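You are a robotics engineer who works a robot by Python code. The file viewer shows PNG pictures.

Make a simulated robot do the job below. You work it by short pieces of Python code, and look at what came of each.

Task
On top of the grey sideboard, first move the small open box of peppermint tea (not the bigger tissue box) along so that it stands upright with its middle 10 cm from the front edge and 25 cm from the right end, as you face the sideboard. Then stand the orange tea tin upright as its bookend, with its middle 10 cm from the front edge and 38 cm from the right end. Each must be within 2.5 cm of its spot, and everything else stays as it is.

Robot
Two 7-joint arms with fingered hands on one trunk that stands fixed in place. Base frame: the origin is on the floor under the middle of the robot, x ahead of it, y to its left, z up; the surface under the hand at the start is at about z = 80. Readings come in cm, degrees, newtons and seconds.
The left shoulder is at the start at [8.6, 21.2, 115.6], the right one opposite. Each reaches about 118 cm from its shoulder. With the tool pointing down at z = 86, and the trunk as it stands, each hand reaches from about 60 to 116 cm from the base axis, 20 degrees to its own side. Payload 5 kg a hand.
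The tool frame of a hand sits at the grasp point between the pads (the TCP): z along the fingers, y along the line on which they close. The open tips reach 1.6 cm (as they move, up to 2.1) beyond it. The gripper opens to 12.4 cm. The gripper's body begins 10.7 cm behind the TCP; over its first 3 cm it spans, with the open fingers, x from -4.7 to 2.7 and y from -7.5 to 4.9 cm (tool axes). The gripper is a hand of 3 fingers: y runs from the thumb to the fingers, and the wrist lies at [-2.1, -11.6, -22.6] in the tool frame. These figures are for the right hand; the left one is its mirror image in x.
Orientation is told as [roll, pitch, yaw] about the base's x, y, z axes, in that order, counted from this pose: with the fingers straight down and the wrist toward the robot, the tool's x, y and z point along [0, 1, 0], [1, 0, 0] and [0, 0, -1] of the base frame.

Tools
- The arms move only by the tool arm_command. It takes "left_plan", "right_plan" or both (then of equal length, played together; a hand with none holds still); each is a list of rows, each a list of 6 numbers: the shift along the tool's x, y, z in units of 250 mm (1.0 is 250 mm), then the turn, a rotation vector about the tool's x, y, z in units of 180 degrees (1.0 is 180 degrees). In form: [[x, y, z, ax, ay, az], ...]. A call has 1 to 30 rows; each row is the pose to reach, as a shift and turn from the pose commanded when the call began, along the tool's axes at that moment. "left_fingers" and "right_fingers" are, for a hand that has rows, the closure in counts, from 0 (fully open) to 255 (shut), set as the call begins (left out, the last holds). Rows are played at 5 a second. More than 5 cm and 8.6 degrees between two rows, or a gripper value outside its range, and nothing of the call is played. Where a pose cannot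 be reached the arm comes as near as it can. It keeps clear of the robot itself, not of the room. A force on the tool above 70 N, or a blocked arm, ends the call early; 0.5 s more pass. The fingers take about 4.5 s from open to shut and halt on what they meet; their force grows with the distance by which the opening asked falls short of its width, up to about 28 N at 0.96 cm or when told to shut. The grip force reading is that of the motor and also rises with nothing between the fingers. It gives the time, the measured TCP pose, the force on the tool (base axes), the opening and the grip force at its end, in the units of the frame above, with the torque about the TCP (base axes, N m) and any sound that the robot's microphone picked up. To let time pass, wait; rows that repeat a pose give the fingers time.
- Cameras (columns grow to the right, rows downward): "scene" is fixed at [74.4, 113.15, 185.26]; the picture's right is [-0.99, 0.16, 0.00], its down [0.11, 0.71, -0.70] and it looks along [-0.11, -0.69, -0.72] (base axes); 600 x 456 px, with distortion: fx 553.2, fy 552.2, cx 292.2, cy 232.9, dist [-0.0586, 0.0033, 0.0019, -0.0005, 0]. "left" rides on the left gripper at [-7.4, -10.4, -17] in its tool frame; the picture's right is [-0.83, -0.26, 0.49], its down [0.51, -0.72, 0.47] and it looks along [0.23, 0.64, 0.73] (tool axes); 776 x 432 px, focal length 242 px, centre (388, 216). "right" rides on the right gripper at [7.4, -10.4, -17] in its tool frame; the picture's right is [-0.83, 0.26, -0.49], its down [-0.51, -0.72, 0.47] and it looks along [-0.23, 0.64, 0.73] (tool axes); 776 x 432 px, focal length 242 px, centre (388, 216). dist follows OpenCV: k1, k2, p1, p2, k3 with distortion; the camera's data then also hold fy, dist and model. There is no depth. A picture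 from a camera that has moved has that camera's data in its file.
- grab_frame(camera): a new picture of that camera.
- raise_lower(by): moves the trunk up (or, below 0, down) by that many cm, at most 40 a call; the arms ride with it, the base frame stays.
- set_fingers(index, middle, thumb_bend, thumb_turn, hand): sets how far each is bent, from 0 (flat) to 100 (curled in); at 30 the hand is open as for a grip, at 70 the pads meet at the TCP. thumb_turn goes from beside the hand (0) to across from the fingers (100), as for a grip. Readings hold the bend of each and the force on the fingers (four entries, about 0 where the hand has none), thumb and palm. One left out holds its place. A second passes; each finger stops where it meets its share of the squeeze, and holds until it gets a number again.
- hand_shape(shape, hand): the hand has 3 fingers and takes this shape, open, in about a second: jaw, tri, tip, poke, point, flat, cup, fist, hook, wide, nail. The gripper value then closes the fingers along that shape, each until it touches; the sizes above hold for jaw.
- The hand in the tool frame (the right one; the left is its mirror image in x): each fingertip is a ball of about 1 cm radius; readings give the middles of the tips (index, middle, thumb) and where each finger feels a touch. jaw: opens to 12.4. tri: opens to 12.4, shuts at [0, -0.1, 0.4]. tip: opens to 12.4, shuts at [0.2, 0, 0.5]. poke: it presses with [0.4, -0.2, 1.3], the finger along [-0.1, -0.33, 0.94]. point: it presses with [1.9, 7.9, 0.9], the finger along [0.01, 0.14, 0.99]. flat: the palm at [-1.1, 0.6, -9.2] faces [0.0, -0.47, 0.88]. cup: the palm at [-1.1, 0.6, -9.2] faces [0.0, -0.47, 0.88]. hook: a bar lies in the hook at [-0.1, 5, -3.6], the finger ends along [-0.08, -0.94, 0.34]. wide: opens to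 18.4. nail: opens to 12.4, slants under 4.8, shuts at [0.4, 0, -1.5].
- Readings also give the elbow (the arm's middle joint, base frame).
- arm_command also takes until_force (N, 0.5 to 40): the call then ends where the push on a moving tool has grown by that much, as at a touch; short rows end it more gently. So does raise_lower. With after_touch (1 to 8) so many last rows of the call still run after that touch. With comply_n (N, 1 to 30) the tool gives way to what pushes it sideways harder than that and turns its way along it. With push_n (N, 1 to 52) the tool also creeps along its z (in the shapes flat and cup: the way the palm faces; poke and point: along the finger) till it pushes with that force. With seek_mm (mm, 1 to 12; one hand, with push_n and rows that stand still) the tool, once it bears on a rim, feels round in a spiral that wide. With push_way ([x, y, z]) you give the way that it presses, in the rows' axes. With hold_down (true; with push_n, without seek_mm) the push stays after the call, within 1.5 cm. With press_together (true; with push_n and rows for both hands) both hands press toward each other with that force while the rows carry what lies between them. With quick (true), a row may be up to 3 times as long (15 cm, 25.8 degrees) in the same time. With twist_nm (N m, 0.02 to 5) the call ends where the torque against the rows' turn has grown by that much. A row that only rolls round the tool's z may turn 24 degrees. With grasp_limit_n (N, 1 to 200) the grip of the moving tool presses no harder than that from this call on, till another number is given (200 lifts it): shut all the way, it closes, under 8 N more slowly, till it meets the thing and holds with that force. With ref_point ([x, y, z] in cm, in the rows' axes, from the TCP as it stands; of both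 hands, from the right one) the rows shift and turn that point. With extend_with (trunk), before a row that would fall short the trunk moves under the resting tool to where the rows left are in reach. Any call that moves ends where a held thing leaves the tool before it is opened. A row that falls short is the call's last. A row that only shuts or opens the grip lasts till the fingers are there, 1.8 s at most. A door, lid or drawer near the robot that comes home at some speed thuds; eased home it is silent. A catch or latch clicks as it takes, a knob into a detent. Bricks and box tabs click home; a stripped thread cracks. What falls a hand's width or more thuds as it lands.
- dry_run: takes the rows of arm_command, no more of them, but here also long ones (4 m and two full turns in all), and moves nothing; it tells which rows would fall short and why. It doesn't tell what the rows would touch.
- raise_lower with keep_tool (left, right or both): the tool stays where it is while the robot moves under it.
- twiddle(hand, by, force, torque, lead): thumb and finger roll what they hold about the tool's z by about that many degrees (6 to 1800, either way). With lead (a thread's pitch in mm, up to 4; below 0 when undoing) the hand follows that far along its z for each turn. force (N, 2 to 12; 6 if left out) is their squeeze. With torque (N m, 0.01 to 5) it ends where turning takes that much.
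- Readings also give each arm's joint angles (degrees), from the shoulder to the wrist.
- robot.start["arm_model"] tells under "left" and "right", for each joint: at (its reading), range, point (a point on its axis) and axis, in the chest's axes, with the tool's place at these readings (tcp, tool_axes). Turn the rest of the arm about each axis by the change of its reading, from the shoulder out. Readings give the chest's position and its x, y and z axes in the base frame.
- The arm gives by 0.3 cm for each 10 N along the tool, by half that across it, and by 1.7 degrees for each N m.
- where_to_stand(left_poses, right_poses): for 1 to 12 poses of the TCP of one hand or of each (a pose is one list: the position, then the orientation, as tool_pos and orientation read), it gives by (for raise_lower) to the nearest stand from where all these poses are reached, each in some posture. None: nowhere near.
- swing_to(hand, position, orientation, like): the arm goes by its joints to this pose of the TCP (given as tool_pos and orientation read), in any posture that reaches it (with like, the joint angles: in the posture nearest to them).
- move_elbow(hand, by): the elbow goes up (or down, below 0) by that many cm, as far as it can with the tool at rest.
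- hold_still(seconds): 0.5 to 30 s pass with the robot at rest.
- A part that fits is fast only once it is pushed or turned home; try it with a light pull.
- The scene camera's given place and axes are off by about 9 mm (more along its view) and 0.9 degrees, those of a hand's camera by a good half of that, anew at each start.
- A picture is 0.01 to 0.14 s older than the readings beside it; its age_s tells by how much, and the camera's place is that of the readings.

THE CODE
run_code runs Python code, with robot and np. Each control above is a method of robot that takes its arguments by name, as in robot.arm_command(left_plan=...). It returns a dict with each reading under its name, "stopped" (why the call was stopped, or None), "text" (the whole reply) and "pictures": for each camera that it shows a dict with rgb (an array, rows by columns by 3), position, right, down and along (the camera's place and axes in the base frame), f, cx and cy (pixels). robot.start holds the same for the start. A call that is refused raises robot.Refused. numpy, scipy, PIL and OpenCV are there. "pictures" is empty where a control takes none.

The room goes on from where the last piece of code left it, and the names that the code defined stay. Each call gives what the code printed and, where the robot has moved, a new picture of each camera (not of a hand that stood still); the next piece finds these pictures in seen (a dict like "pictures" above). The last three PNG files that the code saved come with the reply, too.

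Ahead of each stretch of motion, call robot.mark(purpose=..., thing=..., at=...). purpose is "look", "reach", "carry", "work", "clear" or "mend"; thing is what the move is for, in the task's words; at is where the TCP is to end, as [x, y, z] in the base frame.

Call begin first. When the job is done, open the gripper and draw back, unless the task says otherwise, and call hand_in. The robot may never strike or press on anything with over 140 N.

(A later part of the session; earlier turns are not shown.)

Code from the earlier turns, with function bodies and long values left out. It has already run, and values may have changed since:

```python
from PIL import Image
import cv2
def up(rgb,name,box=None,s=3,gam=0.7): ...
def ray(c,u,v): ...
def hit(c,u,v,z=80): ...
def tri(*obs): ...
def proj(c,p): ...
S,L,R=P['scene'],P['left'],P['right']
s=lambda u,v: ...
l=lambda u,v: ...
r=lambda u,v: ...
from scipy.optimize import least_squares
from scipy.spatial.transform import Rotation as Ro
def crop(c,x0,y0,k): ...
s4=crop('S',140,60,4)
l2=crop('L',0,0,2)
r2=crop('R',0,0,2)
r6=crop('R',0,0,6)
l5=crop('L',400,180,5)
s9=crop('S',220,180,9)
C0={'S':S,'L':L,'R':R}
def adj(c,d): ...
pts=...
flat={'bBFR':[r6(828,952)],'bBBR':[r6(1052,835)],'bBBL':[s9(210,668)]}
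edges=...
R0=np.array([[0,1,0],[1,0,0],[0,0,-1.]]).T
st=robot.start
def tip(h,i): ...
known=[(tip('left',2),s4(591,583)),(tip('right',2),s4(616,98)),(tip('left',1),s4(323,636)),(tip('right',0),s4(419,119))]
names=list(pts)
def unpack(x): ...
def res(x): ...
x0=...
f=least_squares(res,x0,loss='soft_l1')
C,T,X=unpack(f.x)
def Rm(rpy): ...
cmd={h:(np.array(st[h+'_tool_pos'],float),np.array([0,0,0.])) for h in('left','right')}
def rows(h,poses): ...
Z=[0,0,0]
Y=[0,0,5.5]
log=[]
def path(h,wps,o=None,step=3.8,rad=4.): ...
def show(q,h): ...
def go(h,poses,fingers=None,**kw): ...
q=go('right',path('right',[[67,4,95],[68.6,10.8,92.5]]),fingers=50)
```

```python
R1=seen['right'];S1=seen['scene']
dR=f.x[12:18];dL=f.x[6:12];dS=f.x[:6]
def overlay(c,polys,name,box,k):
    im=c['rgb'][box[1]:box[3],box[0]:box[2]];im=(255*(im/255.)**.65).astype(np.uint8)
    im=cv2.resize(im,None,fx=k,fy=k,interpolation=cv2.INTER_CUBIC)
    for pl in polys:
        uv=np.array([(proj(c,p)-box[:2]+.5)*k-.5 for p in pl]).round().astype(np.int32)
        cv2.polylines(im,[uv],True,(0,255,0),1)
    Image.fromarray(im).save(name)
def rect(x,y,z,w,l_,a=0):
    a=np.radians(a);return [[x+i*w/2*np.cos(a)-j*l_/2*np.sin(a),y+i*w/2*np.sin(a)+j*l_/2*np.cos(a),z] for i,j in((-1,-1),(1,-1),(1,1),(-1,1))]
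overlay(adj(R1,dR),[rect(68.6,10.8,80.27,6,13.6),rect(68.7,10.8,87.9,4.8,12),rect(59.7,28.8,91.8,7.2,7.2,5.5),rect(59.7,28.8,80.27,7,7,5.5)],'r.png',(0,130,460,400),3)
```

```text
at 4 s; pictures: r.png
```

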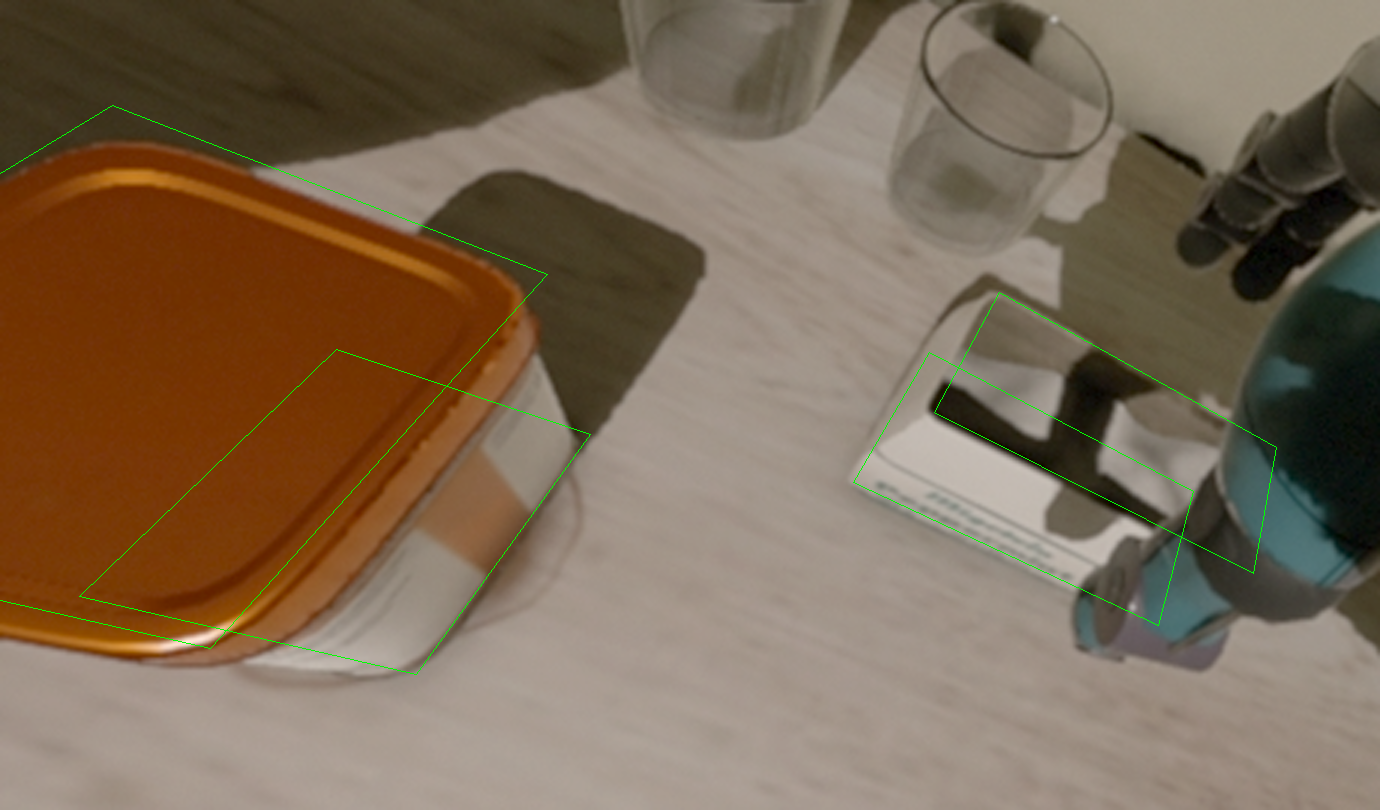

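```python
robot.mark(purpose='reach',thing='small open box of peppermint tea',at=[68.6,10.8,83.5])
q=go('right',path('right',[[68.6,10.8,83.5]],step=2.4))
if abs(q['right_force'][2])<4:
    q=go('right',[cmd['right']],fingers=255,grasp_limit_n=6)
    print(q['text'])
```

```text
stopped None
  tool_pos [68.39, 10.76, 83.58]
  orientation [0.0, 0.0, 0.0]
  force [0.4, -0.4, -0.2]
  torque [-0.03, -0.02, 0.0]
  grip_width 9.87
  finger_force 0.0
  finger forces [0.0, 0.1, 0.0, 0.1, 0.1, 0.0]
  fingertips [[0.9, 5.94, 0.47], [-1.63, 6.01, 0.49], [0.08, -6.07, 0.41]]
  joint angles [100.9, 20.8, -78.6, 111.9, 34.9, -96.7, 81.7]
  elbow [51.54, -34.97, 99.19]
stopped None
  tool_pos [68.39, 10.76, 83.61]
  orientation [0.0, 0.0, 0.0]
  force [0.2, -0.2, 0.4]
  torque [0.01, 0.0, 0.02]
  grip_width 6.15
  finger_force 5.6
  finger forces [3.2, 2.0, 0.1, 0.1, 5.0, 0.1]
  fingertips [[0.93, 4.06, 0.53], [-1.59, 3.97, 0.48], [-0.01, -4.18, 0.41]]
  joint angles [100.9, 20.8, -78.6, 111.9, 35.0, -96.7, 81.7]
  elbow [51.54, -34.97, 99.19]
time: 7.5
left_tool_pos: [68.77, 26.95, 104.64]
left_orientation: [0.0, 0.0, 0.0]
left_force: [0.2, 0.0, 0.1]
left_mean force: [0.05, -0.12, -0.12]
left_torque: [-0.01, 0.01, 0.03]
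left_grip_width: 12.36
left_finger_force: 0.1
left_shape: jaw
left_bend: [30.0, 30.0, 30.0, 97.0]
left_finger forces: [0.1, 0.1, 0.0, 0.0, 0.1, 0.0]
left_fingertips: [[-0.94, 7.11, 0.4], [1.53, 7.1, 0.45], [0.02, -7.25, 0.22]]
left_joint angles: [80.6, 38.9, -15.9, 122.7, 45.4, -115.2, 34.9]
left_elbow: [39.2, 50.6, 92.67]
right_tool_pos: [68.39, 10.76, 83.61]
right_orientation: [0.0, 0.0, 0.0]
right_force: [0.2, -0.2, 0.4]
right_mean force: [0.25, -0.16, -0.06]
right_torque: [0.01, 0.0, 0.02]
right_grip_width: 6.15
right_finger_force: 5.6
right_shape: jaw
right_bend: [50.0, 50.0, 50.0, 100.0]
right_finger forces: [3.2, 2.0, 0.1, 0.1, 5.0, 0.1]
right_fingertips: [[0.93, 4.06, 0.53], [-1.59, 3.97, 0.48], [-0.01, -4.18, 0.41]]
right_touch: [[0.8, 3.18, 0.49], [-1.51, 3.17, 0.53], [0.03, -3.34, 0.38]]
right_joint angles: [100.9, 20.8, -78.6, 111.9, 35.0, -96.7, 81.7]
right_elbow: [51.54, -34.97, 99.19]
right joints allow a turn about the tool's z of: [70.0, -220.0]
trunk travel left (down, up): [-34.9, 21.5]
chest position: [7.0, 0.05, 116.65]
chest axes: [[0.8422, 0.0, -0.5392], [0.0, 1.0, 0.0], [0.5392, 0.0, 0.8422]]
at 8 s; pictures: scene, right
```

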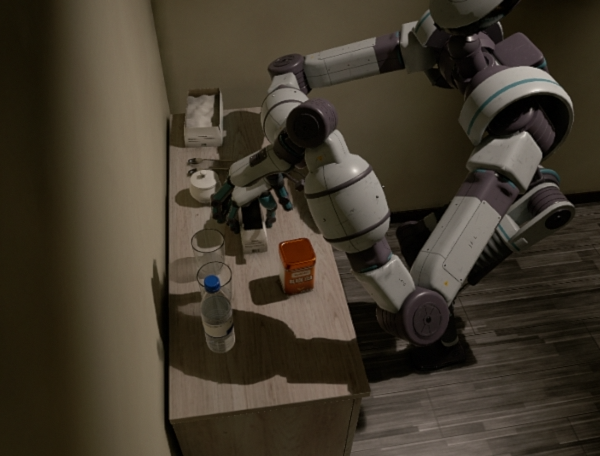

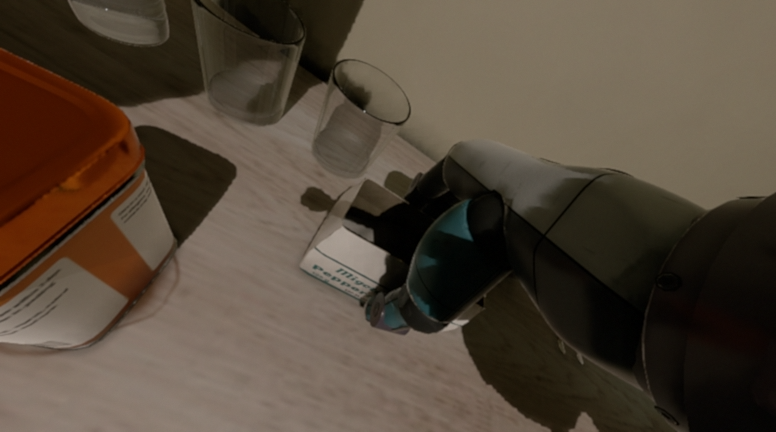

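```python
R2=seen['right']
robot.mark(purpose='carry',thing='small open box of peppermint tea',at=[59.3,-24.3,85.3])
q=go('right',path('right',[[68.6,10.8,88.5],[59.3,-24.3,88.5],[59.3,-24.3,85.3]],step=3.4))
R3=q['pictures'].get('right')
```

```text
stopped stopped in row 14 (right hand): the arm was blocked (forearm on something outside); the commanded pose is now the measured one
  tool_pos [61.72, -14.57, 88.47]
  orientation [0.0, 0.0, 0.0]
  force [-0.2, 0.1, -2.6]
  torque [0.02, 0.03, -0.01]
  grip_width 6.08
  finger_force 6.1
  finger forces [3.0, 2.3, 0.0, 0.1, 5.2, 0.1]
  fingertips [[0.78, 3.87, 0.51], [-1.59, 3.97, 0.48], [0.0, -4.3, 0.35]]
  joint angles [98.0, 54.9, -69.7, 135.0, 44.2, -89.9, 73.7]
  elbow [36.78, -58.29, 104.13]
at 11 s; pictures: scene, right
```

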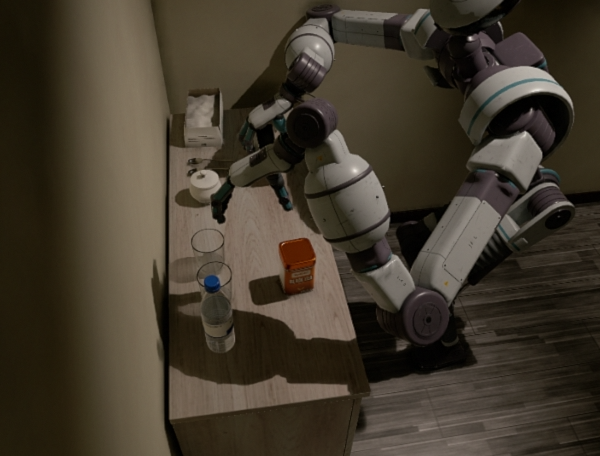

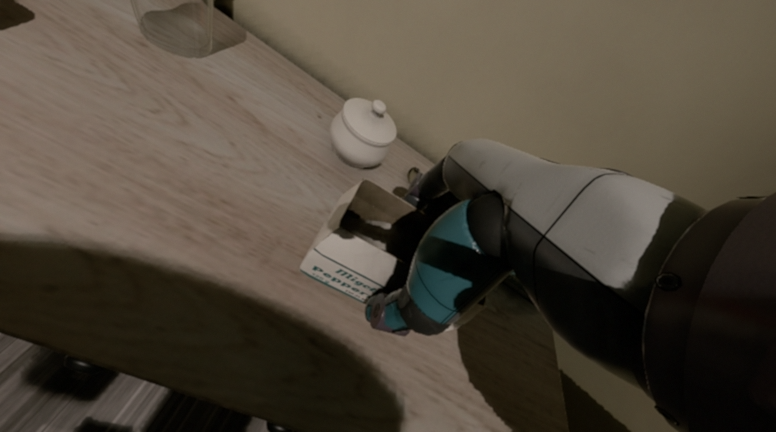

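```python
print(q['text'])
S3=seen['scene'];R3=seen['right']
up(S3['rgb'],'s.png',(130,0,600,260),3)
up(S['rgb'],'s0.png',(130,0,600,260),3)
print('wall foot',[hit(C['S'],u,v,0).round(1) for u,v in[(395,223),(440,218),(590,201)]])
AM=st['arm_model']
def fk(h,ang,qq):
    m=AM[h];M=np.eye(3);t=np.zeros(3);pts_=[];axs=[]
    for a,a0,p,ax in zip(ang,m['at'],m['point'],m['axis']):
        p=np.array(p);ax=np.array(ax)/np.linalg.norm(ax)
        pts_.append(M@p+t);axs.append(M@ax)
        Q=Ro.from_rotvec(ax*np.radians(a-a0)).as_matrix()
        t=t+M@(p-Q@p);M=M@Q
    A=np.array(qq['chest axes']).T;c=np.array(qq['chest position'])
    return c+A@(M@m['tcp']+t),A@M@np.array(m['tool_axes']).T,[c+A@p for p in pts_],[A@a for a in axs]
a=fk('right',q['right_joint angles'],q);print(a[0],a[1].round(2),np.round(a[2],1),np.round(a[3][3],2))
def ik(h,p,o,ez,x0,qq):
    lo,hi=np.array(AM[h]['range']).T
    def r_(x):
        t,M,ps,_=fk(h,x,qq)
        return np.r_[t-p,Ro.from_matrix(M.T@Rm(o)).as_rotvec()*57,(ps[3][2]-ez)*.2]
    g=least_squares(r_,np.clip(x0,lo+.1,hi-.1),bounds=(lo,hi));return g.x,g.cost,fk(h,g.x,qq)[2]
for p in([61.7,-14.6,88.5],[59.3,-24.3,87],[59.3,-24.3,83.5],[59.3,-24.3,94]):
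  for ez in(100,95,90,86,82,78):
    x,c,ps=ik('right',np.array(p),Z,ez,q['right_joint angles'],q);print(p,ez,x.round(),round(c,3),ps[3].round(1),ps[4].round(1))
```

```text
time: 10.7
left_tool_pos: [68.77, 26.99, 104.66]
left_orientation: [0.0, 0.0, 0.0]
left_force: [1.1, -0.2, -0.4]
left_torque: [-0.02, 0.01, -0.02]
left_grip_width: 12.36
left_finger_force: 0.0
left_shape: jaw
left_bend: [30.0, 30.0, 30.0, 97.0]
left_finger forces: [0.1, 0.0, 0.0, 0.1, 0.0, 0.0]
left_fingertips: [[-0.94, 7.11, 0.4], [1.53, 7.1, 0.45], [0.02, -7.25, 0.22]]
left_joint angles: [80.5, 38.9, -15.9, 122.7, 45.4, -115.1, 34.9]
left_elbow: [39.2, 50.6, 92.67]
right_tool_pos: [61.72, -14.57, 88.47]
right_orientation: [0.0, 0.0, 0.0]
right_force: [-0.2, 0.1, -2.6]
right_torque: [0.02, 0.03, -0.01]
right_grip_width: 6.08
right_finger_force: 6.1
right_shape: jaw
right_bend: [51.0, 51.0, 50.0, 100.0]
right_finger forces: [3.0, 2.3, 0.0, 0.1, 5.2, 0.1]
right_fingertips: [[0.78, 3.87, 0.51], [-1.59, 3.97, 0.48], [0.0, -4.3, 0.35]]
right_touch: [[0.83, 3.21, 0.45], [-1.49, 3.18, 0.5], [-0.02, -3.48, 0.33]]
right_joint angles: [98.0, 54.9, -69.7, 135.0, 44.2, -89.9, 73.7]
right_elbow: [36.78, -58.29, 104.13]
right joints allow a turn about the tool's z of: [90.0, -250.0]
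the right forearm leant on something, up to 57 N
trunk travel left (down, up): [-34.9, 21.4]
chest position: [6.98, 0.08, 116.72]
chest axes: [[0.8424, -0.0005, -0.5388], [0.0001, 1.0, -0.0006], [0.5388, 0.0005, 0.8424]]
stops so far: 1
stopped in row 14 (right hand): the arm was blocked (forearm on something outside); the commanded pose is now the measured one
wall foot [array([ -3.6, -64. ,   0. ]), array([-26.1, -64.1,   0. ]), array([-106.7,  -64.8,    0. ])]
[ 61.66327808 -14.51406303  88.33702568] [[ 0.  1. -0.]
 [ 1. -0. -0.]
 [-0. -0. -1.]] [[  8.7 -12.7 115.7]
 [  8.7 -21.1 115.7]
 [ 16.2 -32.8 112.2]
 [ 36.7 -58.3 104.2]
 [ 43.4 -45.5 105.9]
 [ 50.1 -16.6 110.9]
 [ 53.4 -16.6 106.5]] [ 0.13 -0.2   0.97]
[61.7, -14.6, 88.5] 100 [ 90.  53. -60. 135.  42. -94.  69.] 0.0 [ 36.  -57.3 100. ] [ 42.9 -44.8 103. ]
[61.7, -14.6, 88.5] 95 [ 81.  49. -50. 135.  39. -99.  64.] 0.0 [ 35.2 -55.3  95. ] [ 42.3 -43.4  99.6]
[61.7, -14.6, 88.5] 90 [  73.   44.  -40.  135.   36. -103.   57.] 0.0 [ 34.4 -52.4  90. ] [ 41.7 -41.4  96.1]
[61.7, -14.6, 88.5] 86 [  68.   39.  -34.  135.   32. -107.   52.] 0.0 [ 33.6 -49.4  86. ] [ 41.2 -39.2  93.3]
[61.7, -14.6, 88.5] 82 [  64.   32.  -28.  135.   27. -111.   45.] 0.0 [ 32.8 -45.3  82. ] [ 40.6 -36.4  90.5]
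[61.7, -14.6, 88.5] 78 [  60.   25.  -21.  135.   21. -115.   35.] 0.0 [ 31.7 -39.8  78. ] [ 39.9 -32.6  87.7]
[59.3, -24.3, 87] 100 [ 72.  65. -43. 138.  44. -86.  60.] 0.0 [ 25.1 -63.3 100. ] [ 34.5 -52.5 102.5]
[59.3, -24.3, 87] 95 [ 64.  59. -32. 138.  42. -91.  55.] 0.0 [ 24.6 -61.3  95. ] [ 34.2 -51.1  99. ]
[59.3, -24.3, 87] 90 [ 58.  53. -24. 138.  39. -96.  49.] 0.0 [ 24.2 -58.5  90. ] [ 33.9 -49.1  95.5]
[59.3, -24.3, 87] 86 [  54.   47.  -18.  138.   37. -100.   44.] 0.0 [ 24.  -55.5  86. ] [ 33.8 -47.1  92.7]
[59.3, -24.3, 87] 82 [  52.   41.  -13.  138.   33. -104.   38.] 0.0 [ 23.9 -51.7  82. ] [ 33.7 -44.4  90. ]
[59.3, -24.3, 87] 78 [  50.   33.   -8.  138.   29. -108.   30.] 0.0 [ 24.  -46.6  78. ] [ 33.8 -40.8  87.2]
[59.3, -24.3, 83.5] 100 [ 71.  66. -48. 137.  40. -82.  62.] 0.0 [ 24.4 -63.6 100. ] [ 34.  -52.7 101.2]
[59.3, -24.3, 83.5] 95 [ 62.  61. -36. 137.  38. -86.  57.] 0.0 [ 23.4 -61.8  95. ] [ 33.3 -51.4  97.7]
[59.3, -24.3, 83.5] 90 [ 55.  55. -26. 137.  36. -91.  50.] 0.0 [ 22.5 -59.2  90. ] [ 32.7 -49.6  94.2]
[59.3, -24.3, 83.5] 86 [ 51.  49. -20. 137.  34. -95.  45.] 0.0 [ 21.9 -56.4  86. ] [ 32.3 -47.7  91.5]
[59.3, -24.3, 83.5] 82 [ 48.  43. -15. 137.  31. -98.  39.] 0.0 [ 21.5 -52.8  82. ] [ 31.9 -45.2  88.7]
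[59.3, -24.3, 83.5] 78 [  46.   35.  -10.  137.   27. -102.   32.] 0.0 [ 21.1 -48.1  78. ] [ 31.7 -41.9  85.9]
[59.3, -24.3, 94] 100 [ 76.  62. -36. 139.  51. -94.  58.] 0.0 [ 27.6 -62.3 100. ] [ 36.3 -51.7 105.1]
[59.3, -24.3, 94] 95 [  69.   56.  -26.  139.   49. -100.   53.] 0.0 [ 28.1 -59.8  95. ] [ 36.6 -50.  101.6]
[59.3, -24.3, 94] 90 [  65.   49.  -19.  139.   45. -106.   47.] 0.0 [ 28.7 -56.4  90. ] [ 37.  -47.6  98.1]
[59.3, -24.3, 94] 86 [  62.   42.  -14.  139.   41. -111.   42.] 0.0 [ 29.3 -52.7  86. ] [ 37.4 -45.1  95.3]
[59.3, -24.3, 94] 82 [  60.   36.  -10.  139.   37. -115.   36.] 0.015 [ 29.8 -49.   82.8] [ 37.8 -42.5  93.1]
[59.3, -24.3, 94] 78 [  60.   36.   -9.  139.   37. -115.   35.] 0.429 [ 29.6 -48.6  82.4] [ 37.7 -42.2  92.7]
at 11 s; pictures: s.png, s0.png
```

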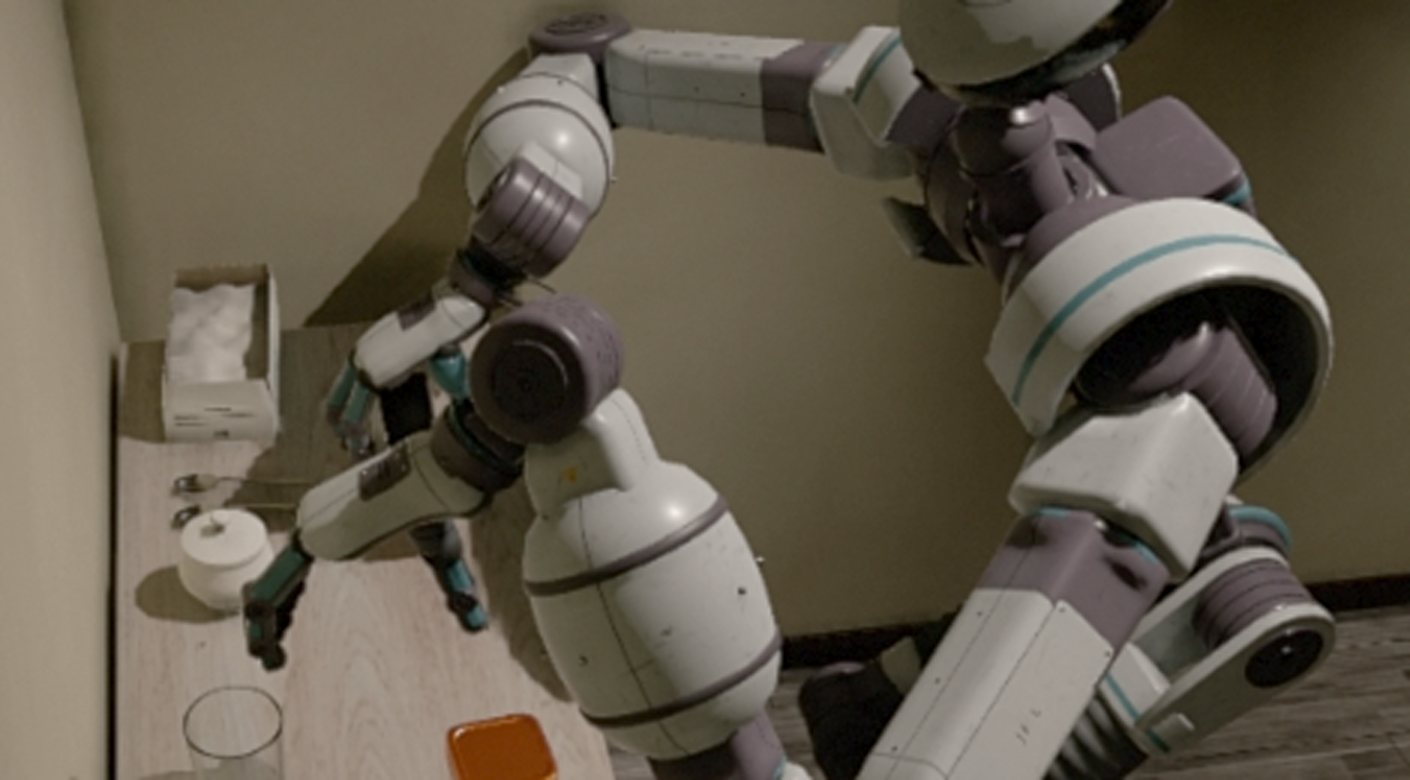

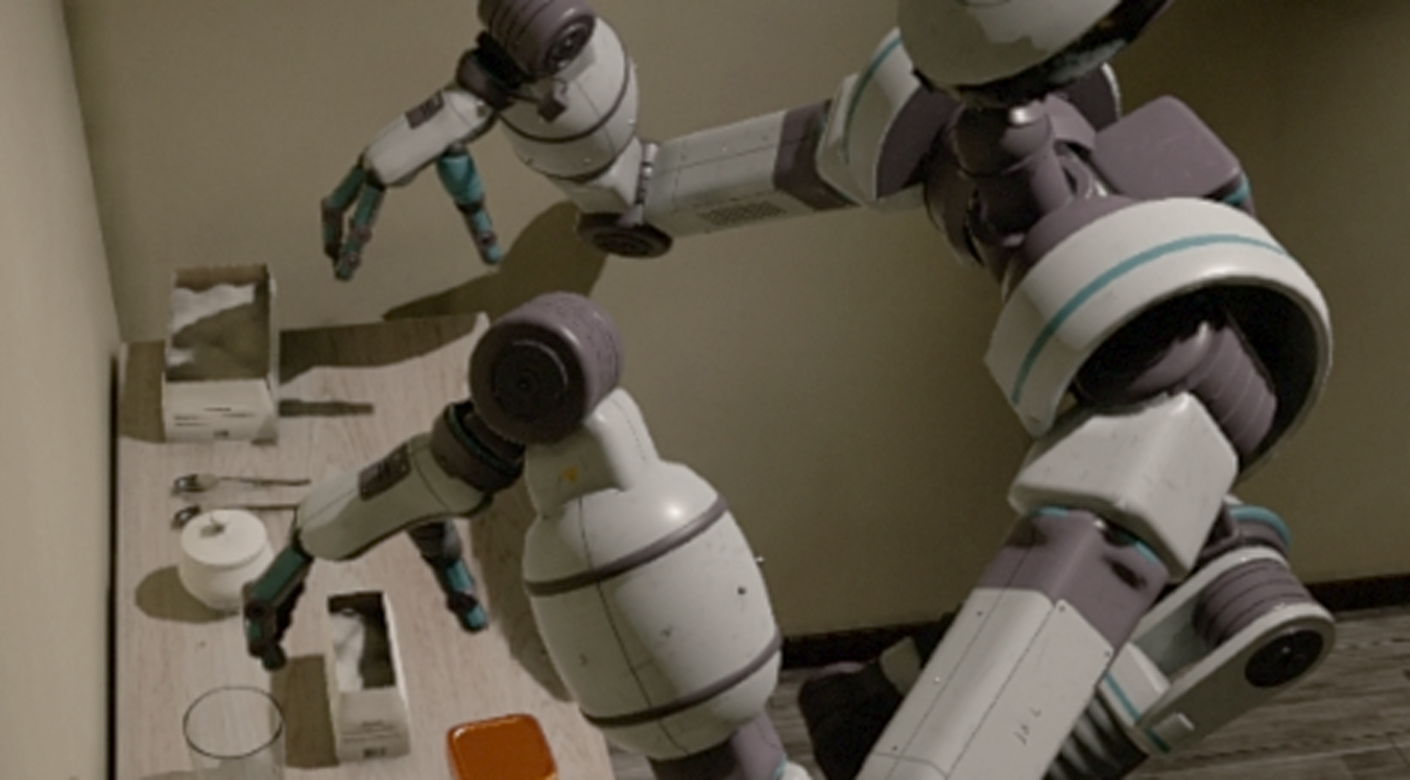

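```python
def sim(h,x,wps,qq,o=Z):
    x=np.array(x,float);out=[]
    for w in wps:
        p0=fk(h,x,qq)[0]
        for k in np.linspace(0,1,30)[1:]:
            p=p0+(np.array(w)-p0)*k
            for _ in range(2):
                t,M,ps,ax=fk(h,x,qq)
                J=np.array([np.r_[np.cross(a,t-b),a] for a,b in zip(ax,ps)]).T
                x+=np.degrees(np.linalg.pinv(J)@np.r_[p-t,Ro.from_matrix(Rm(o)@M.T).as_rotvec()])
        print(w,x.round(),fk(h,x,qq)[2][3].round(1))
sim('right',st['right_joint angles'],[[67,4,95],[68.6,10.8,92.5]],q)
sim('right',log[0]['right_joint angles'],[[68.6,10.8,83.5]],q)
sim('right',log[2]['right_joint angles'],[[68.6,10.8,88.5],[61.7,-14.6,88.5]],q)
print()
for ez in(84,82,80):
    x,c,ps=ik('right',np.array([61.7,-14.6,88.5]),Z,ez,q['right_joint angles'],q)
    sim('right',x,[[59.3,-24.3,88.5],[59.3,-24.3,83.5],[59.3,-24.3,93],[62,-30,96]],q)
```

```text
[67, 4, 95] [  85.   15.  -46.  120.   24. -118.   56.] [ 47.2 -30.9  88.8]
[68.6, 10.8, 92.5] [  86.    9.  -51.  113.   20. -115.   58.] [ 48.1 -25.8  88.7]
[68.6, 10.8, 83.5] [100.  21. -78. 112.  35. -97.  81.] [ 51.5 -34.7  98.9]
[68.6, 10.8, 88.5] [ 104.   20.  -76.  113.   39. -100.   81.] [ 52.6 -34.4 101.7]
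[61.7, -14.6, 88.5] [ 98.  55. -70. 135.  44. -90.  74.] [ 36.6 -58.4 104.5]

[59.3, -24.3, 88.5] [  56.   47.  -18.  138.   38. -101.   44.] [ 25.  -55.5  86.5]
[59.3, -24.3, 83.5] [ 50.  48. -19. 137.  34. -95.  44.] [ 21.8 -55.7  85.2]
[59.3, -24.3, 93] [  62.   47.  -17.  139.   43. -107.   45.] [ 28.2 -55.1  88. ]
[62, -30, 96] [  63.   50.  -11.  133.   49. -104.   39.] [ 27.3 -57.5  90.5]
[59.3, -24.3, 88.5] [  54.   43.  -14.  138.   36. -104.   40.] [ 25.  -52.9  83.7]
[59.3, -24.3, 83.5] [ 48.  43. -15. 137.  32. -98.  40.] [ 21.5 -53.1  82.3]
[59.3, -24.3, 93] [  60.   42.  -13.  139.   40. -110.   41.] [ 28.5 -52.5  85.3]
[62, -30, 96] [  62.   45.   -7.  133.   46. -108.   36.] [ 28.1 -54.9  87.8]
[59.3, -24.3, 88.5] [  53.   38.  -11.  138.   33. -107.   36.] [ 25.1 -49.9  81. ]
[59.3, -24.3, 83.5] [  47.   38.  -12.  137.   29. -101.   35.] [ 21.2 -50.1  79.6]
[59.3, -24.3, 93] [  59.   37.  -10.  139.   37. -113.   37.] [ 28.9 -49.5  82.8]
[62, -30, 96] [  61.   40.   -4.  133.   43. -112.   31.] [ 29.1 -51.9  85.1]
at 11 s; pictures: none, as the robot has not moved
```

```python
robot.mark(purpose='mend',thing='small open box of peppermint tea',at=[61.7,-14.6,88.5])
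q=robot.move_elbow(hand='right',by=-22);show(q,'right');print(q['text'][-500:])
```

```text
stopped None
  tool_pos [61.81, -14.52, 88.43]
  orientation [0.3, 0.0, -0.1]
  force [-0.2, 0.5, -1.2]
  torque [0.01, 0.04, -0.02]
  grip_width 6.06
  finger_force 6.0
  finger forces [3.7, 1.9, 0.1, 0.0, 5.5, 0.1]
  fingertips [[0.78, 3.87, 0.51], [-1.5, 3.91, 0.53], [-0.07, -4.3, 0.43]]
  joint angles [63.6, 32.3, -27.6, 135.0, 27.1, -110.6, 44.7]
  elbow [32.64, -45.24, 81.85]
0.1]
right_fingertips: [[0.78, 3.87, 0.51], [-1.5, 3.91, 0.53], [-0.07, -4.3, 0.43]]
right_touch: [[0.79, 3.1, 0.48], [-1.49, 3.14, 0.49], [-0.03, -3.39, 0.45]]
right_joint angles: [63.6, 32.3, -27.6, 135.0, 27.1, -110.6, 44.7]
right_elbow: [32.64, -45.24, 81.85]
the right forearm leant on something, up to 8 N
trunk travel left (down, up): [-34.9, 21.4]
chest position: [7.07, -0.08, 116.72]
chest axes: [[0.8427, -0.0002, -0.5383], [0.0001, 1.0, -0.0002], [0.5383, 0.0001, 0.8427]]
stops so far: 1
at 13 s; pictures: scene
```

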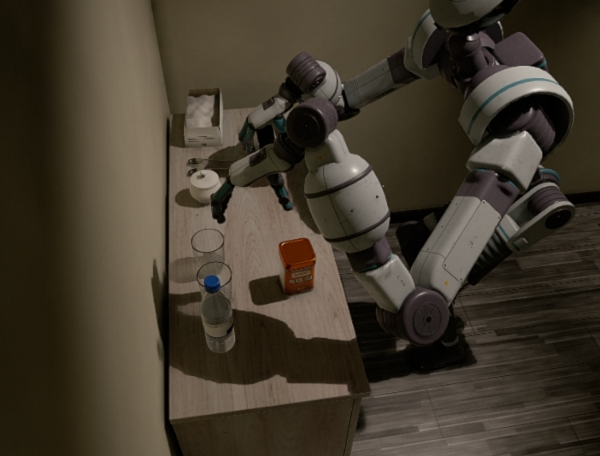

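```python
R4=robot.grab_frame(camera='right')['pictures']['right']
up(R4['rgb'],'r.png',None,2,0.6)
up(R2['rgb'],'r2.png',None,2,0.6)
up(R['rgb'],'r0.png',(200,280,500,432),4,0.6)
```

```text
at 13 s; pictures: r.png, r2.png, r0.png
```

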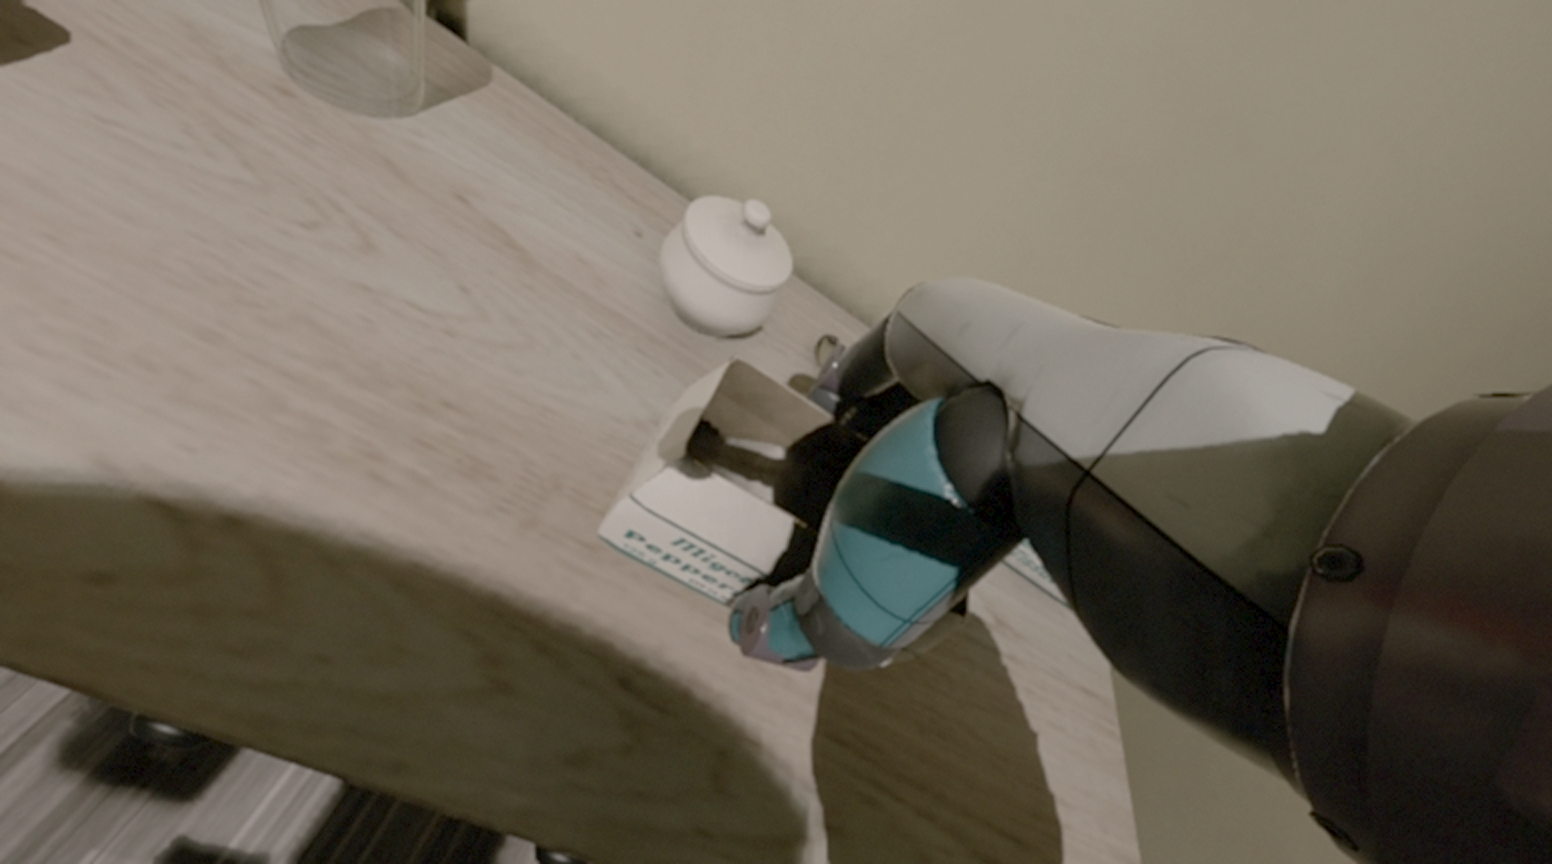

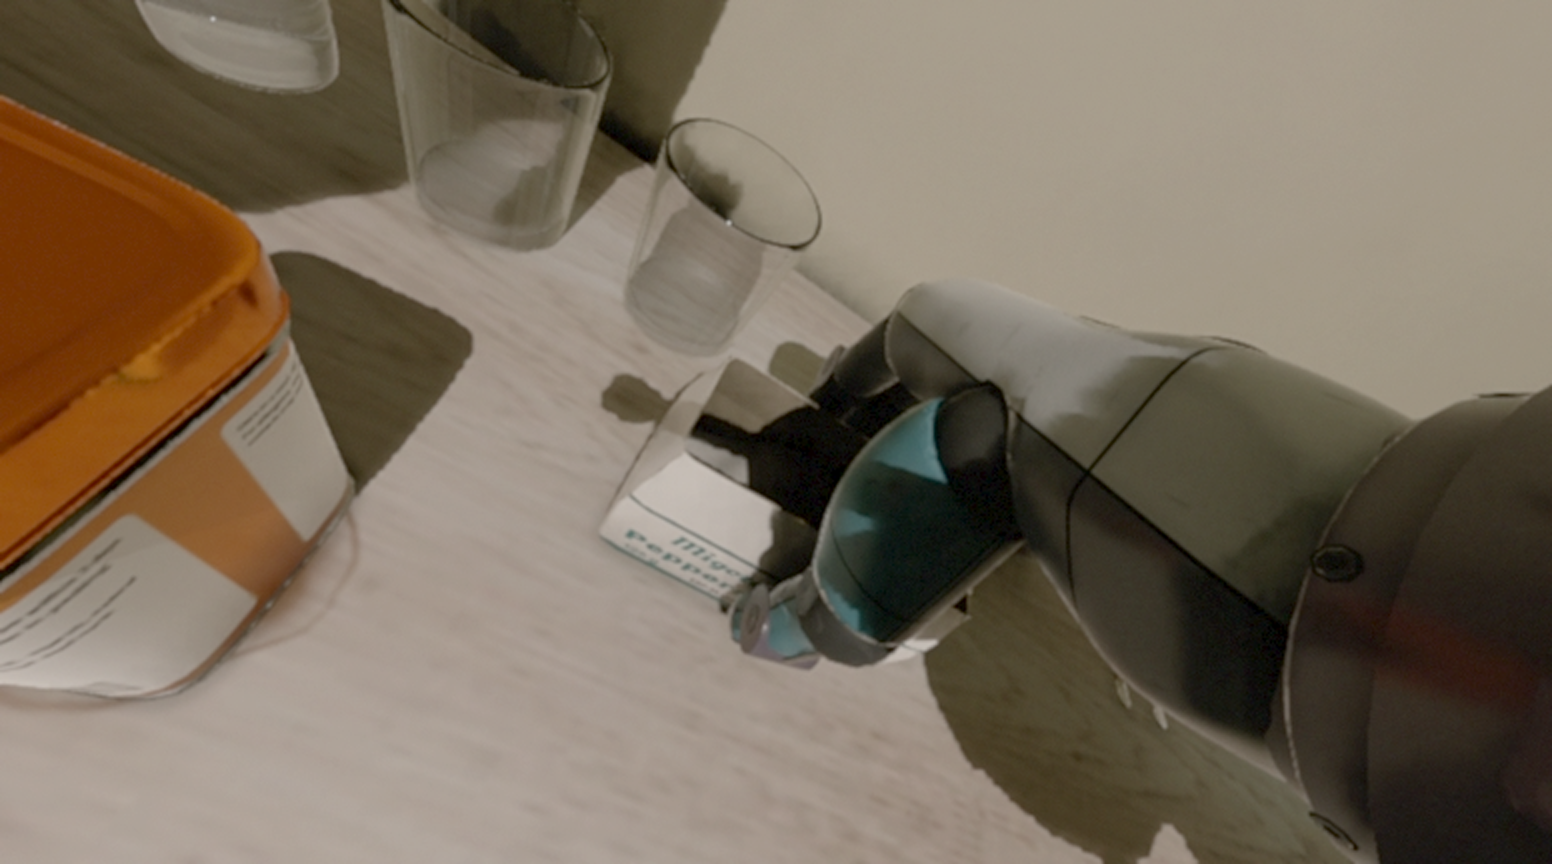

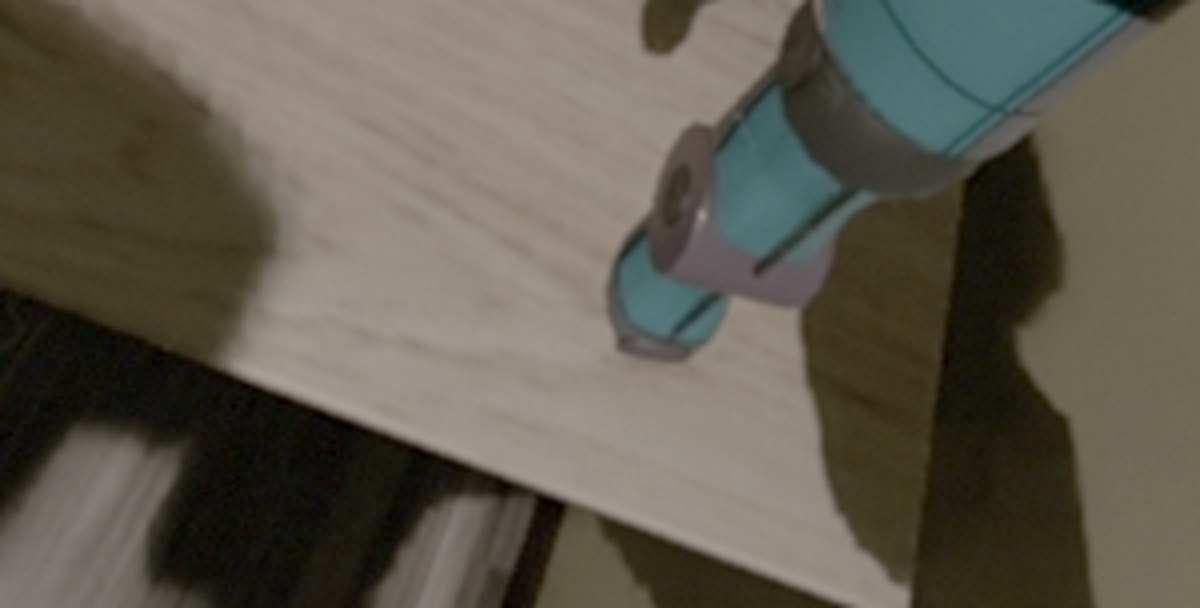

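```python
for c in(R4,adj(R4,dR)):
  for z in (80,80.27):
    print(z,[hit(c,u/2-.25,v/2-.25,z).round(1)[:2] for u,v in[(0,667),(345,782),(530,845),(1113,680),(1138,860),(492,62),(680,190)]])
  print(proj(c,X[0])*2)
print('knob',tri((C['R'],551/2,214/2),(adj(R4,dR),757/2,212/2)))
print('spot',tri((C['R'],485/2,229/2),(adj(R4,dR),638/2,233/2)),hit(C['L'],1137/2,351/2,80.27),hit(C['S'],*s4(229,620)[1:],80.27),hit(adj(R4,dR),638/2,233/2,80.27))
print('box corner in hand',hit(adj(R2,dR),603/2-.25,537/2-.25,80.27),hit(R2,603/2-.25,537/2-.25,80.27))
```

```text
80 [array([49.7,  5.4]), array([49.6, -4.6]), array([ 49.6, -11.5]), array([ 69.7, -50. ]), array([ 57.9, -49.2]), array([91.9, 17.9]), array([92.4,  1. ])]
80.27 [array([49.7,  5.3]), array([49.7, -4.7]), array([ 49.6, -11.4]), array([ 69.5, -49.5]), array([ 57.9, -48.8]), array([91.4, 17.6]), array([92. ,  0.9])]
[749.26539585 216.90971443]
80 [array([48.9,  5.7]), array([48.8, -4.4]), array([ 48.7, -11.2]), array([ 68.6, -49.2]), array([ 57. , -48.6]), array([90.6, 17.9]), array([91. ,  1.1])]
80.27 [array([48.9,  5.5]), array([48.8, -4.4]), array([ 48.8, -11.1]), array([ 68.4, -48.7]), array([ 56.9, -48.1]), array([90.2, 17.6]), array([90.6,  1. ])]
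[758.18491226 210.13359004]
knob (array([80.31, -5.88, 88.7 ]), [0.05, 0.05])
spot (array([83.8 ,  1.41, 79.35]), [0.12, 0.12]) [82.56392593  1.23297703 80.27      ] [82.84334007  1.31743406 80.27      ] [82.4836742   1.03046255 80.27      ]
box corner in hand [65.17982717 17.40130821 80.27      ] [66.06251889 17.1327482  80.27      ]
at 13 s; pictures: none, as the robot has not moved
```

```python
robot.mark(purpose='carry',thing='small open box of peppermint tea',at=[59.1,-24.3,83.5])
q=go('right',path('right',[[59.1,-24.3,86],[59.1,-24.3,84.6]],step=2.2,rad=3))
if not q['stopped'] and q['right_elbow'][1]>-56.5:
    q=go('right',[([59.1,-24.3,z],Z) for z in(84.2,83.9,83.65,83.45,83.3,83.15)],until_force=2.5)
print(q['text'][-400:])
```

```text
stopped None
  tool_pos [59.23, -24.28, 84.48]
  orientation [0.0, 0.0, 0.0]
  force [-0.8, 0.2, -1.6]
  torque [0.03, -0.05, 0.02]
  grip_width 6.06
  finger_force 6.5
  finger forces [3.6, 1.8, 0.1, 0.0, 5.5, 0.1]
  fingertips [[0.78, 3.87, 0.51], [-1.5, 3.91, 0.53], [-0.07, -4.3, 0.43]]
  joint angles [51.0, 47.0, -18.4, 137.4, 34.2, -97.1, 43.6]
  elbow [22.39, -55.13, 85.03]
stopped stopped in row 5 (right hand): the force on the tool changed by as much as was asked; the commanded pose now lies on the row's line, as far along as the tool got
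  tool_pos [59.13, -24.17, 83.49]
  orientation [0.0, 0.1, 0.0]
  force [0.3, 0.6, 0.4]
  torque [-0.02, 0.05, 0.0]
  grip_width 6.06
  finger_force 6.1
  finger forces [3.7, 2.1, 0.1, 0.1, 5.7, 0.0]
  fingertips [[0.78, 3.87, 0.51], [-1.5, 3.91, 0.53], [-0.07, -4.3, 0.43]]
  joint angles [49.8, 47.1, -18.6, 137.2, 33.2, -96.0, 43.5]
  elbow [21.98, -55.36, 84.53]

right joints allow a turn about the tool's z of: [30.0, -240.0]
trunk travel left (down, up): [-34.9, 21.4]
chest position: [6.97, 0.05, 116.73]
chest axes: [[0.8425, 0.0, -0.5387], [0.0, 1.0, 0.0], [0.5387, 0.0, 0.8425]]
stops so far: 1
stopped in row 5 (right hand): the force on the tool changed by as much as was asked; the commanded pose now lies on the row's line, as far along as the tool got
at 16 s; pictures: scene, right
```

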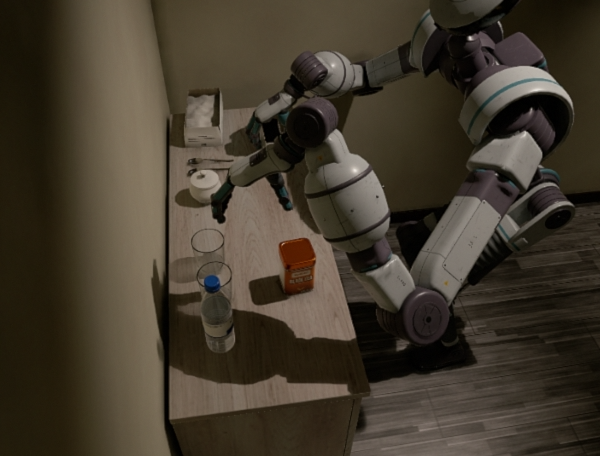

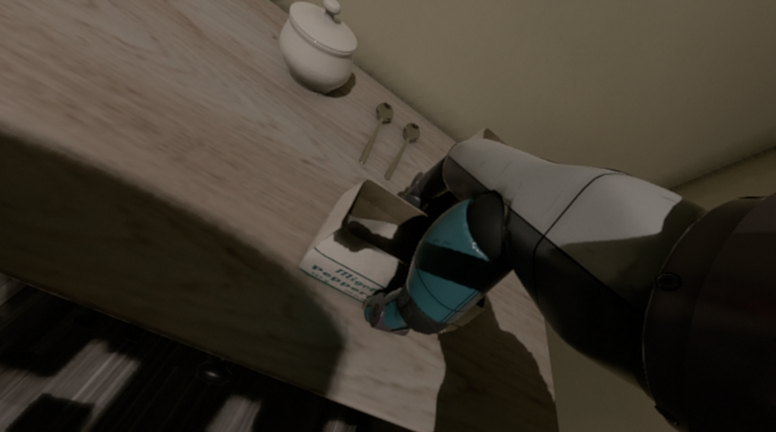

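```python
R5=seen['right'];c=adj(R5,dR)
print([hit(c,u,v,80.05).round(1)[:2] for u,v in[(0,273),(330,397),(415,430),(547,335),(556,428),(301,268)]])
def sim2(h,x,poses,qq):
    x=np.array(x,float);E=[];Js=[]
    pp,oo=cmd[h]
    for p1,o1 in poses:
        for k in np.linspace(0,1,6)[1:]:
            p=pp+(p1-pp)*k;o=oo+(o1-oo)*k
            for _ in range(2):
                t,M,ps,ax=fk(h,x,qq)
                J=np.array([np.r_[np.cross(a,t-b),a] for a,b in zip(ax,ps)]).T
                x+=np.degrees(np.linalg.pinv(J)@np.r_[p-t,Ro.from_matrix(Rm(o)@M.T).as_rotvec()])
        pp,oo=p1,o1;E.append(fk(h,x,qq)[2][3]);Js.append(x.copy())
    E=np.array(E);Js=np.array(Js)
    print(p1,o1,'j',x.round(),'min j6',Js[:,5].min().round(),'max j4',Js[:,3].max().round(),'elbow',E[-1].round(1),'y',E[:,1].min().round(1),E[:,1].max().round(1),'cam',(p1+Rm(o1)@[7.4 if h=='right' else -7.4,-10.4,-17]).round(1))
    return x
for w,o in [([66,-30,97],Z),([70,-33,97],Z),([70,-36,96],[0,0,-20]),([68,-38,96],[0,0,-35]),([72,-36,99],[0,-15,-15]),([68,-38,97],[-20,0,0]),([68,-32,97],[0,0,25]),([72,-32,100],[0,-15,20])]:
    sim2('right',q['right_joint angles'],path('right',[[59.1,-24.3,93],w],o=o),q)
```

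```text
[array([48.7, -4.3]), array([ 48.7, -23.4]), array([ 48.6, -30.8]), array([ 62.4, -48.9]), array([ 52.8, -48.1]), array([ 55.9, -17.3])]
[ 66. -30.  97.] [0. 0. 0.] j [  68.   47.  -14.  128.   47. -104.   36.] min j6 -106.0 max j4 139.0 elbow [ 30.5 -55.8  90.7] y -55.8 -55.1 cam [ 55.6 -22.6 114. ]
[ 70. -33.  97.] [0. 0. 0.] j [  69.   48.  -14.  121.   47. -101.   32.] min j6 -106.0 max j4 138.0 elbow [ 31.1 -55.9  91.5] y -55.9 -55.1 cam [ 59.6 -25.6 114. ]
[ 70. -36.  96.] [  0.   0. -20.] j [  69.   47.  -15.  121.   36. -108.   46.] min j6 -111.0 max j4 139.0 elbow [ 31.2 -55.3  90.7] y -55.3 -53.9 cam [ 62.8 -25.5 113. ]
[ 68. -38.  96.] [  0.   0. -35.] j [  68.   46.  -14.  123.   30. -117.   56.] min j6 -117.0 max j4 139.0 elbow [ 31.2 -55.   90.3] y -55.2 -53.1 cam [ 63.7 -26.  113. ]
[ 72. -36.  99.] [  0. -15. -15.] j [ 65.  49. -13. 126.  29. -96.  43.] min j6 -105.0 max j4 141.0 elbow [ 28.8 -56.6  90.4] y -56.6 -54.9 cam [ 60.  -25.1 112.7]
[ 68. -38.  97.] [-20.   0.   0.] j [  72.   53.  -22.  125.   36. -106.   25.] min j6 -111.0 max j4 139.0 elbow [ 30.1 -58.7  95. ] y -58.7 -54.6 cam [ 57.6 -25.2 110.4]
[ 68. -32.  97.] [ 0.  0. 25.] j [ 67.  51. -11. 119.  64. -93.  10.] min j6 -99.0 max j4 138.0 elbow [ 29.  -57.9  92.5] y -57.9 -55.5 cam [ 55.4 -29.7 114. ]
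[ 72. -32. 100.] [  0. -15.  20.] j [ 63.  51.  -7. 121.  57. -80.  13.] min j6 -97.0 max j4 140.0 elbow [ 27.2 -58.   91.2] y -58.1 -55.5 cam [ 55.9 -30.  113.7]
at 16 s; pictures: none, as the robot has not moved
```

```python
for w,o in [([72,-31,96],[0,-3,-12]),([72,-30,96],[0,0,0]),([72,-32,96.5],[0,-5,-10]),([72,-29,97],[5,-4,0])]:
    sim2('right',q['right_joint angles'],path('right',[[59.4,-24.0,92.5],w],o=o,rad=3),q)
print(tri((C['S'],)+s4(183,268)[1:],(adj(R5,dR),487,128)))
```

```text
[ 72. -31.  96.] [  0.  -3. -12.] j [  71.   44.  -19.  121.   35. -105.   42.] min j6 -108.0 max j4 139.0 elbow [ 33.3 -53.3  90.1] y -55.3 -53.3 cam [ 62.5 -21.4 112.4]
[ 72. -30.  96.] [0. 0. 0.] j [  72.   44.  -18.  119.   44. -101.   33.] min j6 -106.0 max j4 138.0 elbow [ 33.5 -53.7  90.8] y -55.3 -53.7 cam [ 61.6 -22.6 113. ]
[ 72.  -32.   96.5] [  0.  -5. -10.] j [  70.   45.  -17.  122.   36. -102.   40.] min j6 -107.0 max j4 139.0 elbow [ 32.2 -54.3  90.2] y -55.3 -54.3 cam [ 61.6 -22.7 112.5]
[ 72. -29.  97.] [ 5. -4.  0.] j [ 69.  44. -14. 121.  45. -97.  35.] min j6 -103.0 max j4 139.0 elbow [ 32.3 -53.8  89.7] y -55.3 -53.8 cam [ 60.4 -23.1 113.8]
(array([ 84.49, -30.55,  87.29]), [0.13, 0.13])
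at 16 s; pictures: none, as the robot has not moved
```

```python
robot.mark(purpose='clear',thing='small open box of peppermint tea',at=[72,-30,97])
q=go('right',[cmd['right']],fingers=50)
if q['right_grip_width']>8.5:
    q=go('right',path('right',[[59.4,-24.0,92.8],[72,-30,97]],o=[2,-4,0],rad=3,step=2.6))
print(q['text'][-400:])
```

```text
stopped None
  tool_pos [59.14, -24.18, 83.48]
  orientation [0.0, 0.0, 0.0]
  force [0.2, -0.4, 0.3]
  torque [0.01, -0.01, 0.01]
  grip_width 10.06
  finger_force 0.1
  finger forces [0.0, 0.0, 0.1, 0.1, 0.0, 0.0]
  fingertips [[1.01, 5.87, 0.5], [-1.55, 6.03, 0.5], [-0.04, -6.12, 0.43]]
  joint angles [49.7, 47.1, -18.6, 137.2, 33.2, -95.9, 43.6]
  elbow [21.52, -55.41, 84.88]
stopped None
  tool_pos [72.0, -30.04, 97.14]
  orientation [1.9, -3.8, 0.0]
  force [0.4, -0.8, -0.7]
  torque [0.0, 0.03, 0.01]
  grip_width 10.07
  finger_force 0.0
  finger forces [0.0, 0.0, 0.0, 0.0, 0.0, 0.0]
  fingertips [[1.01, 5.87, 0.5], [-1.55, 6.03, 0.5], [-0.04, -6.12, 0.43]]
  joint angles [71.0, 47.6, -18.0, 120.9, 45.2, -95.8, 35.4]
  elbow [31.73, -55.82, 91.94]
.87, 0.5], [-1.55, 6.03, 0.5], [-0.04, -6.12, 0.43]]
right_joint angles: [71.0, 47.6, -18.0, 120.9, 45.2, -95.8, 35.4]
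right_elbow: [31.73, -55.82, 91.94]
right joints allow a turn about the tool's z of: [120.0, -210.0]
trunk travel left (down, up): [-34.9, 21.4]
chest position: [6.96, 0.04, 116.78]
chest axes: [[0.8427, 0.0, -0.5383], [0.0, 1.0, 0.0001], [0.5383, -0.0001, 0.8427]]
stops so far: 1
at 21 s; pictures: scene, right
```

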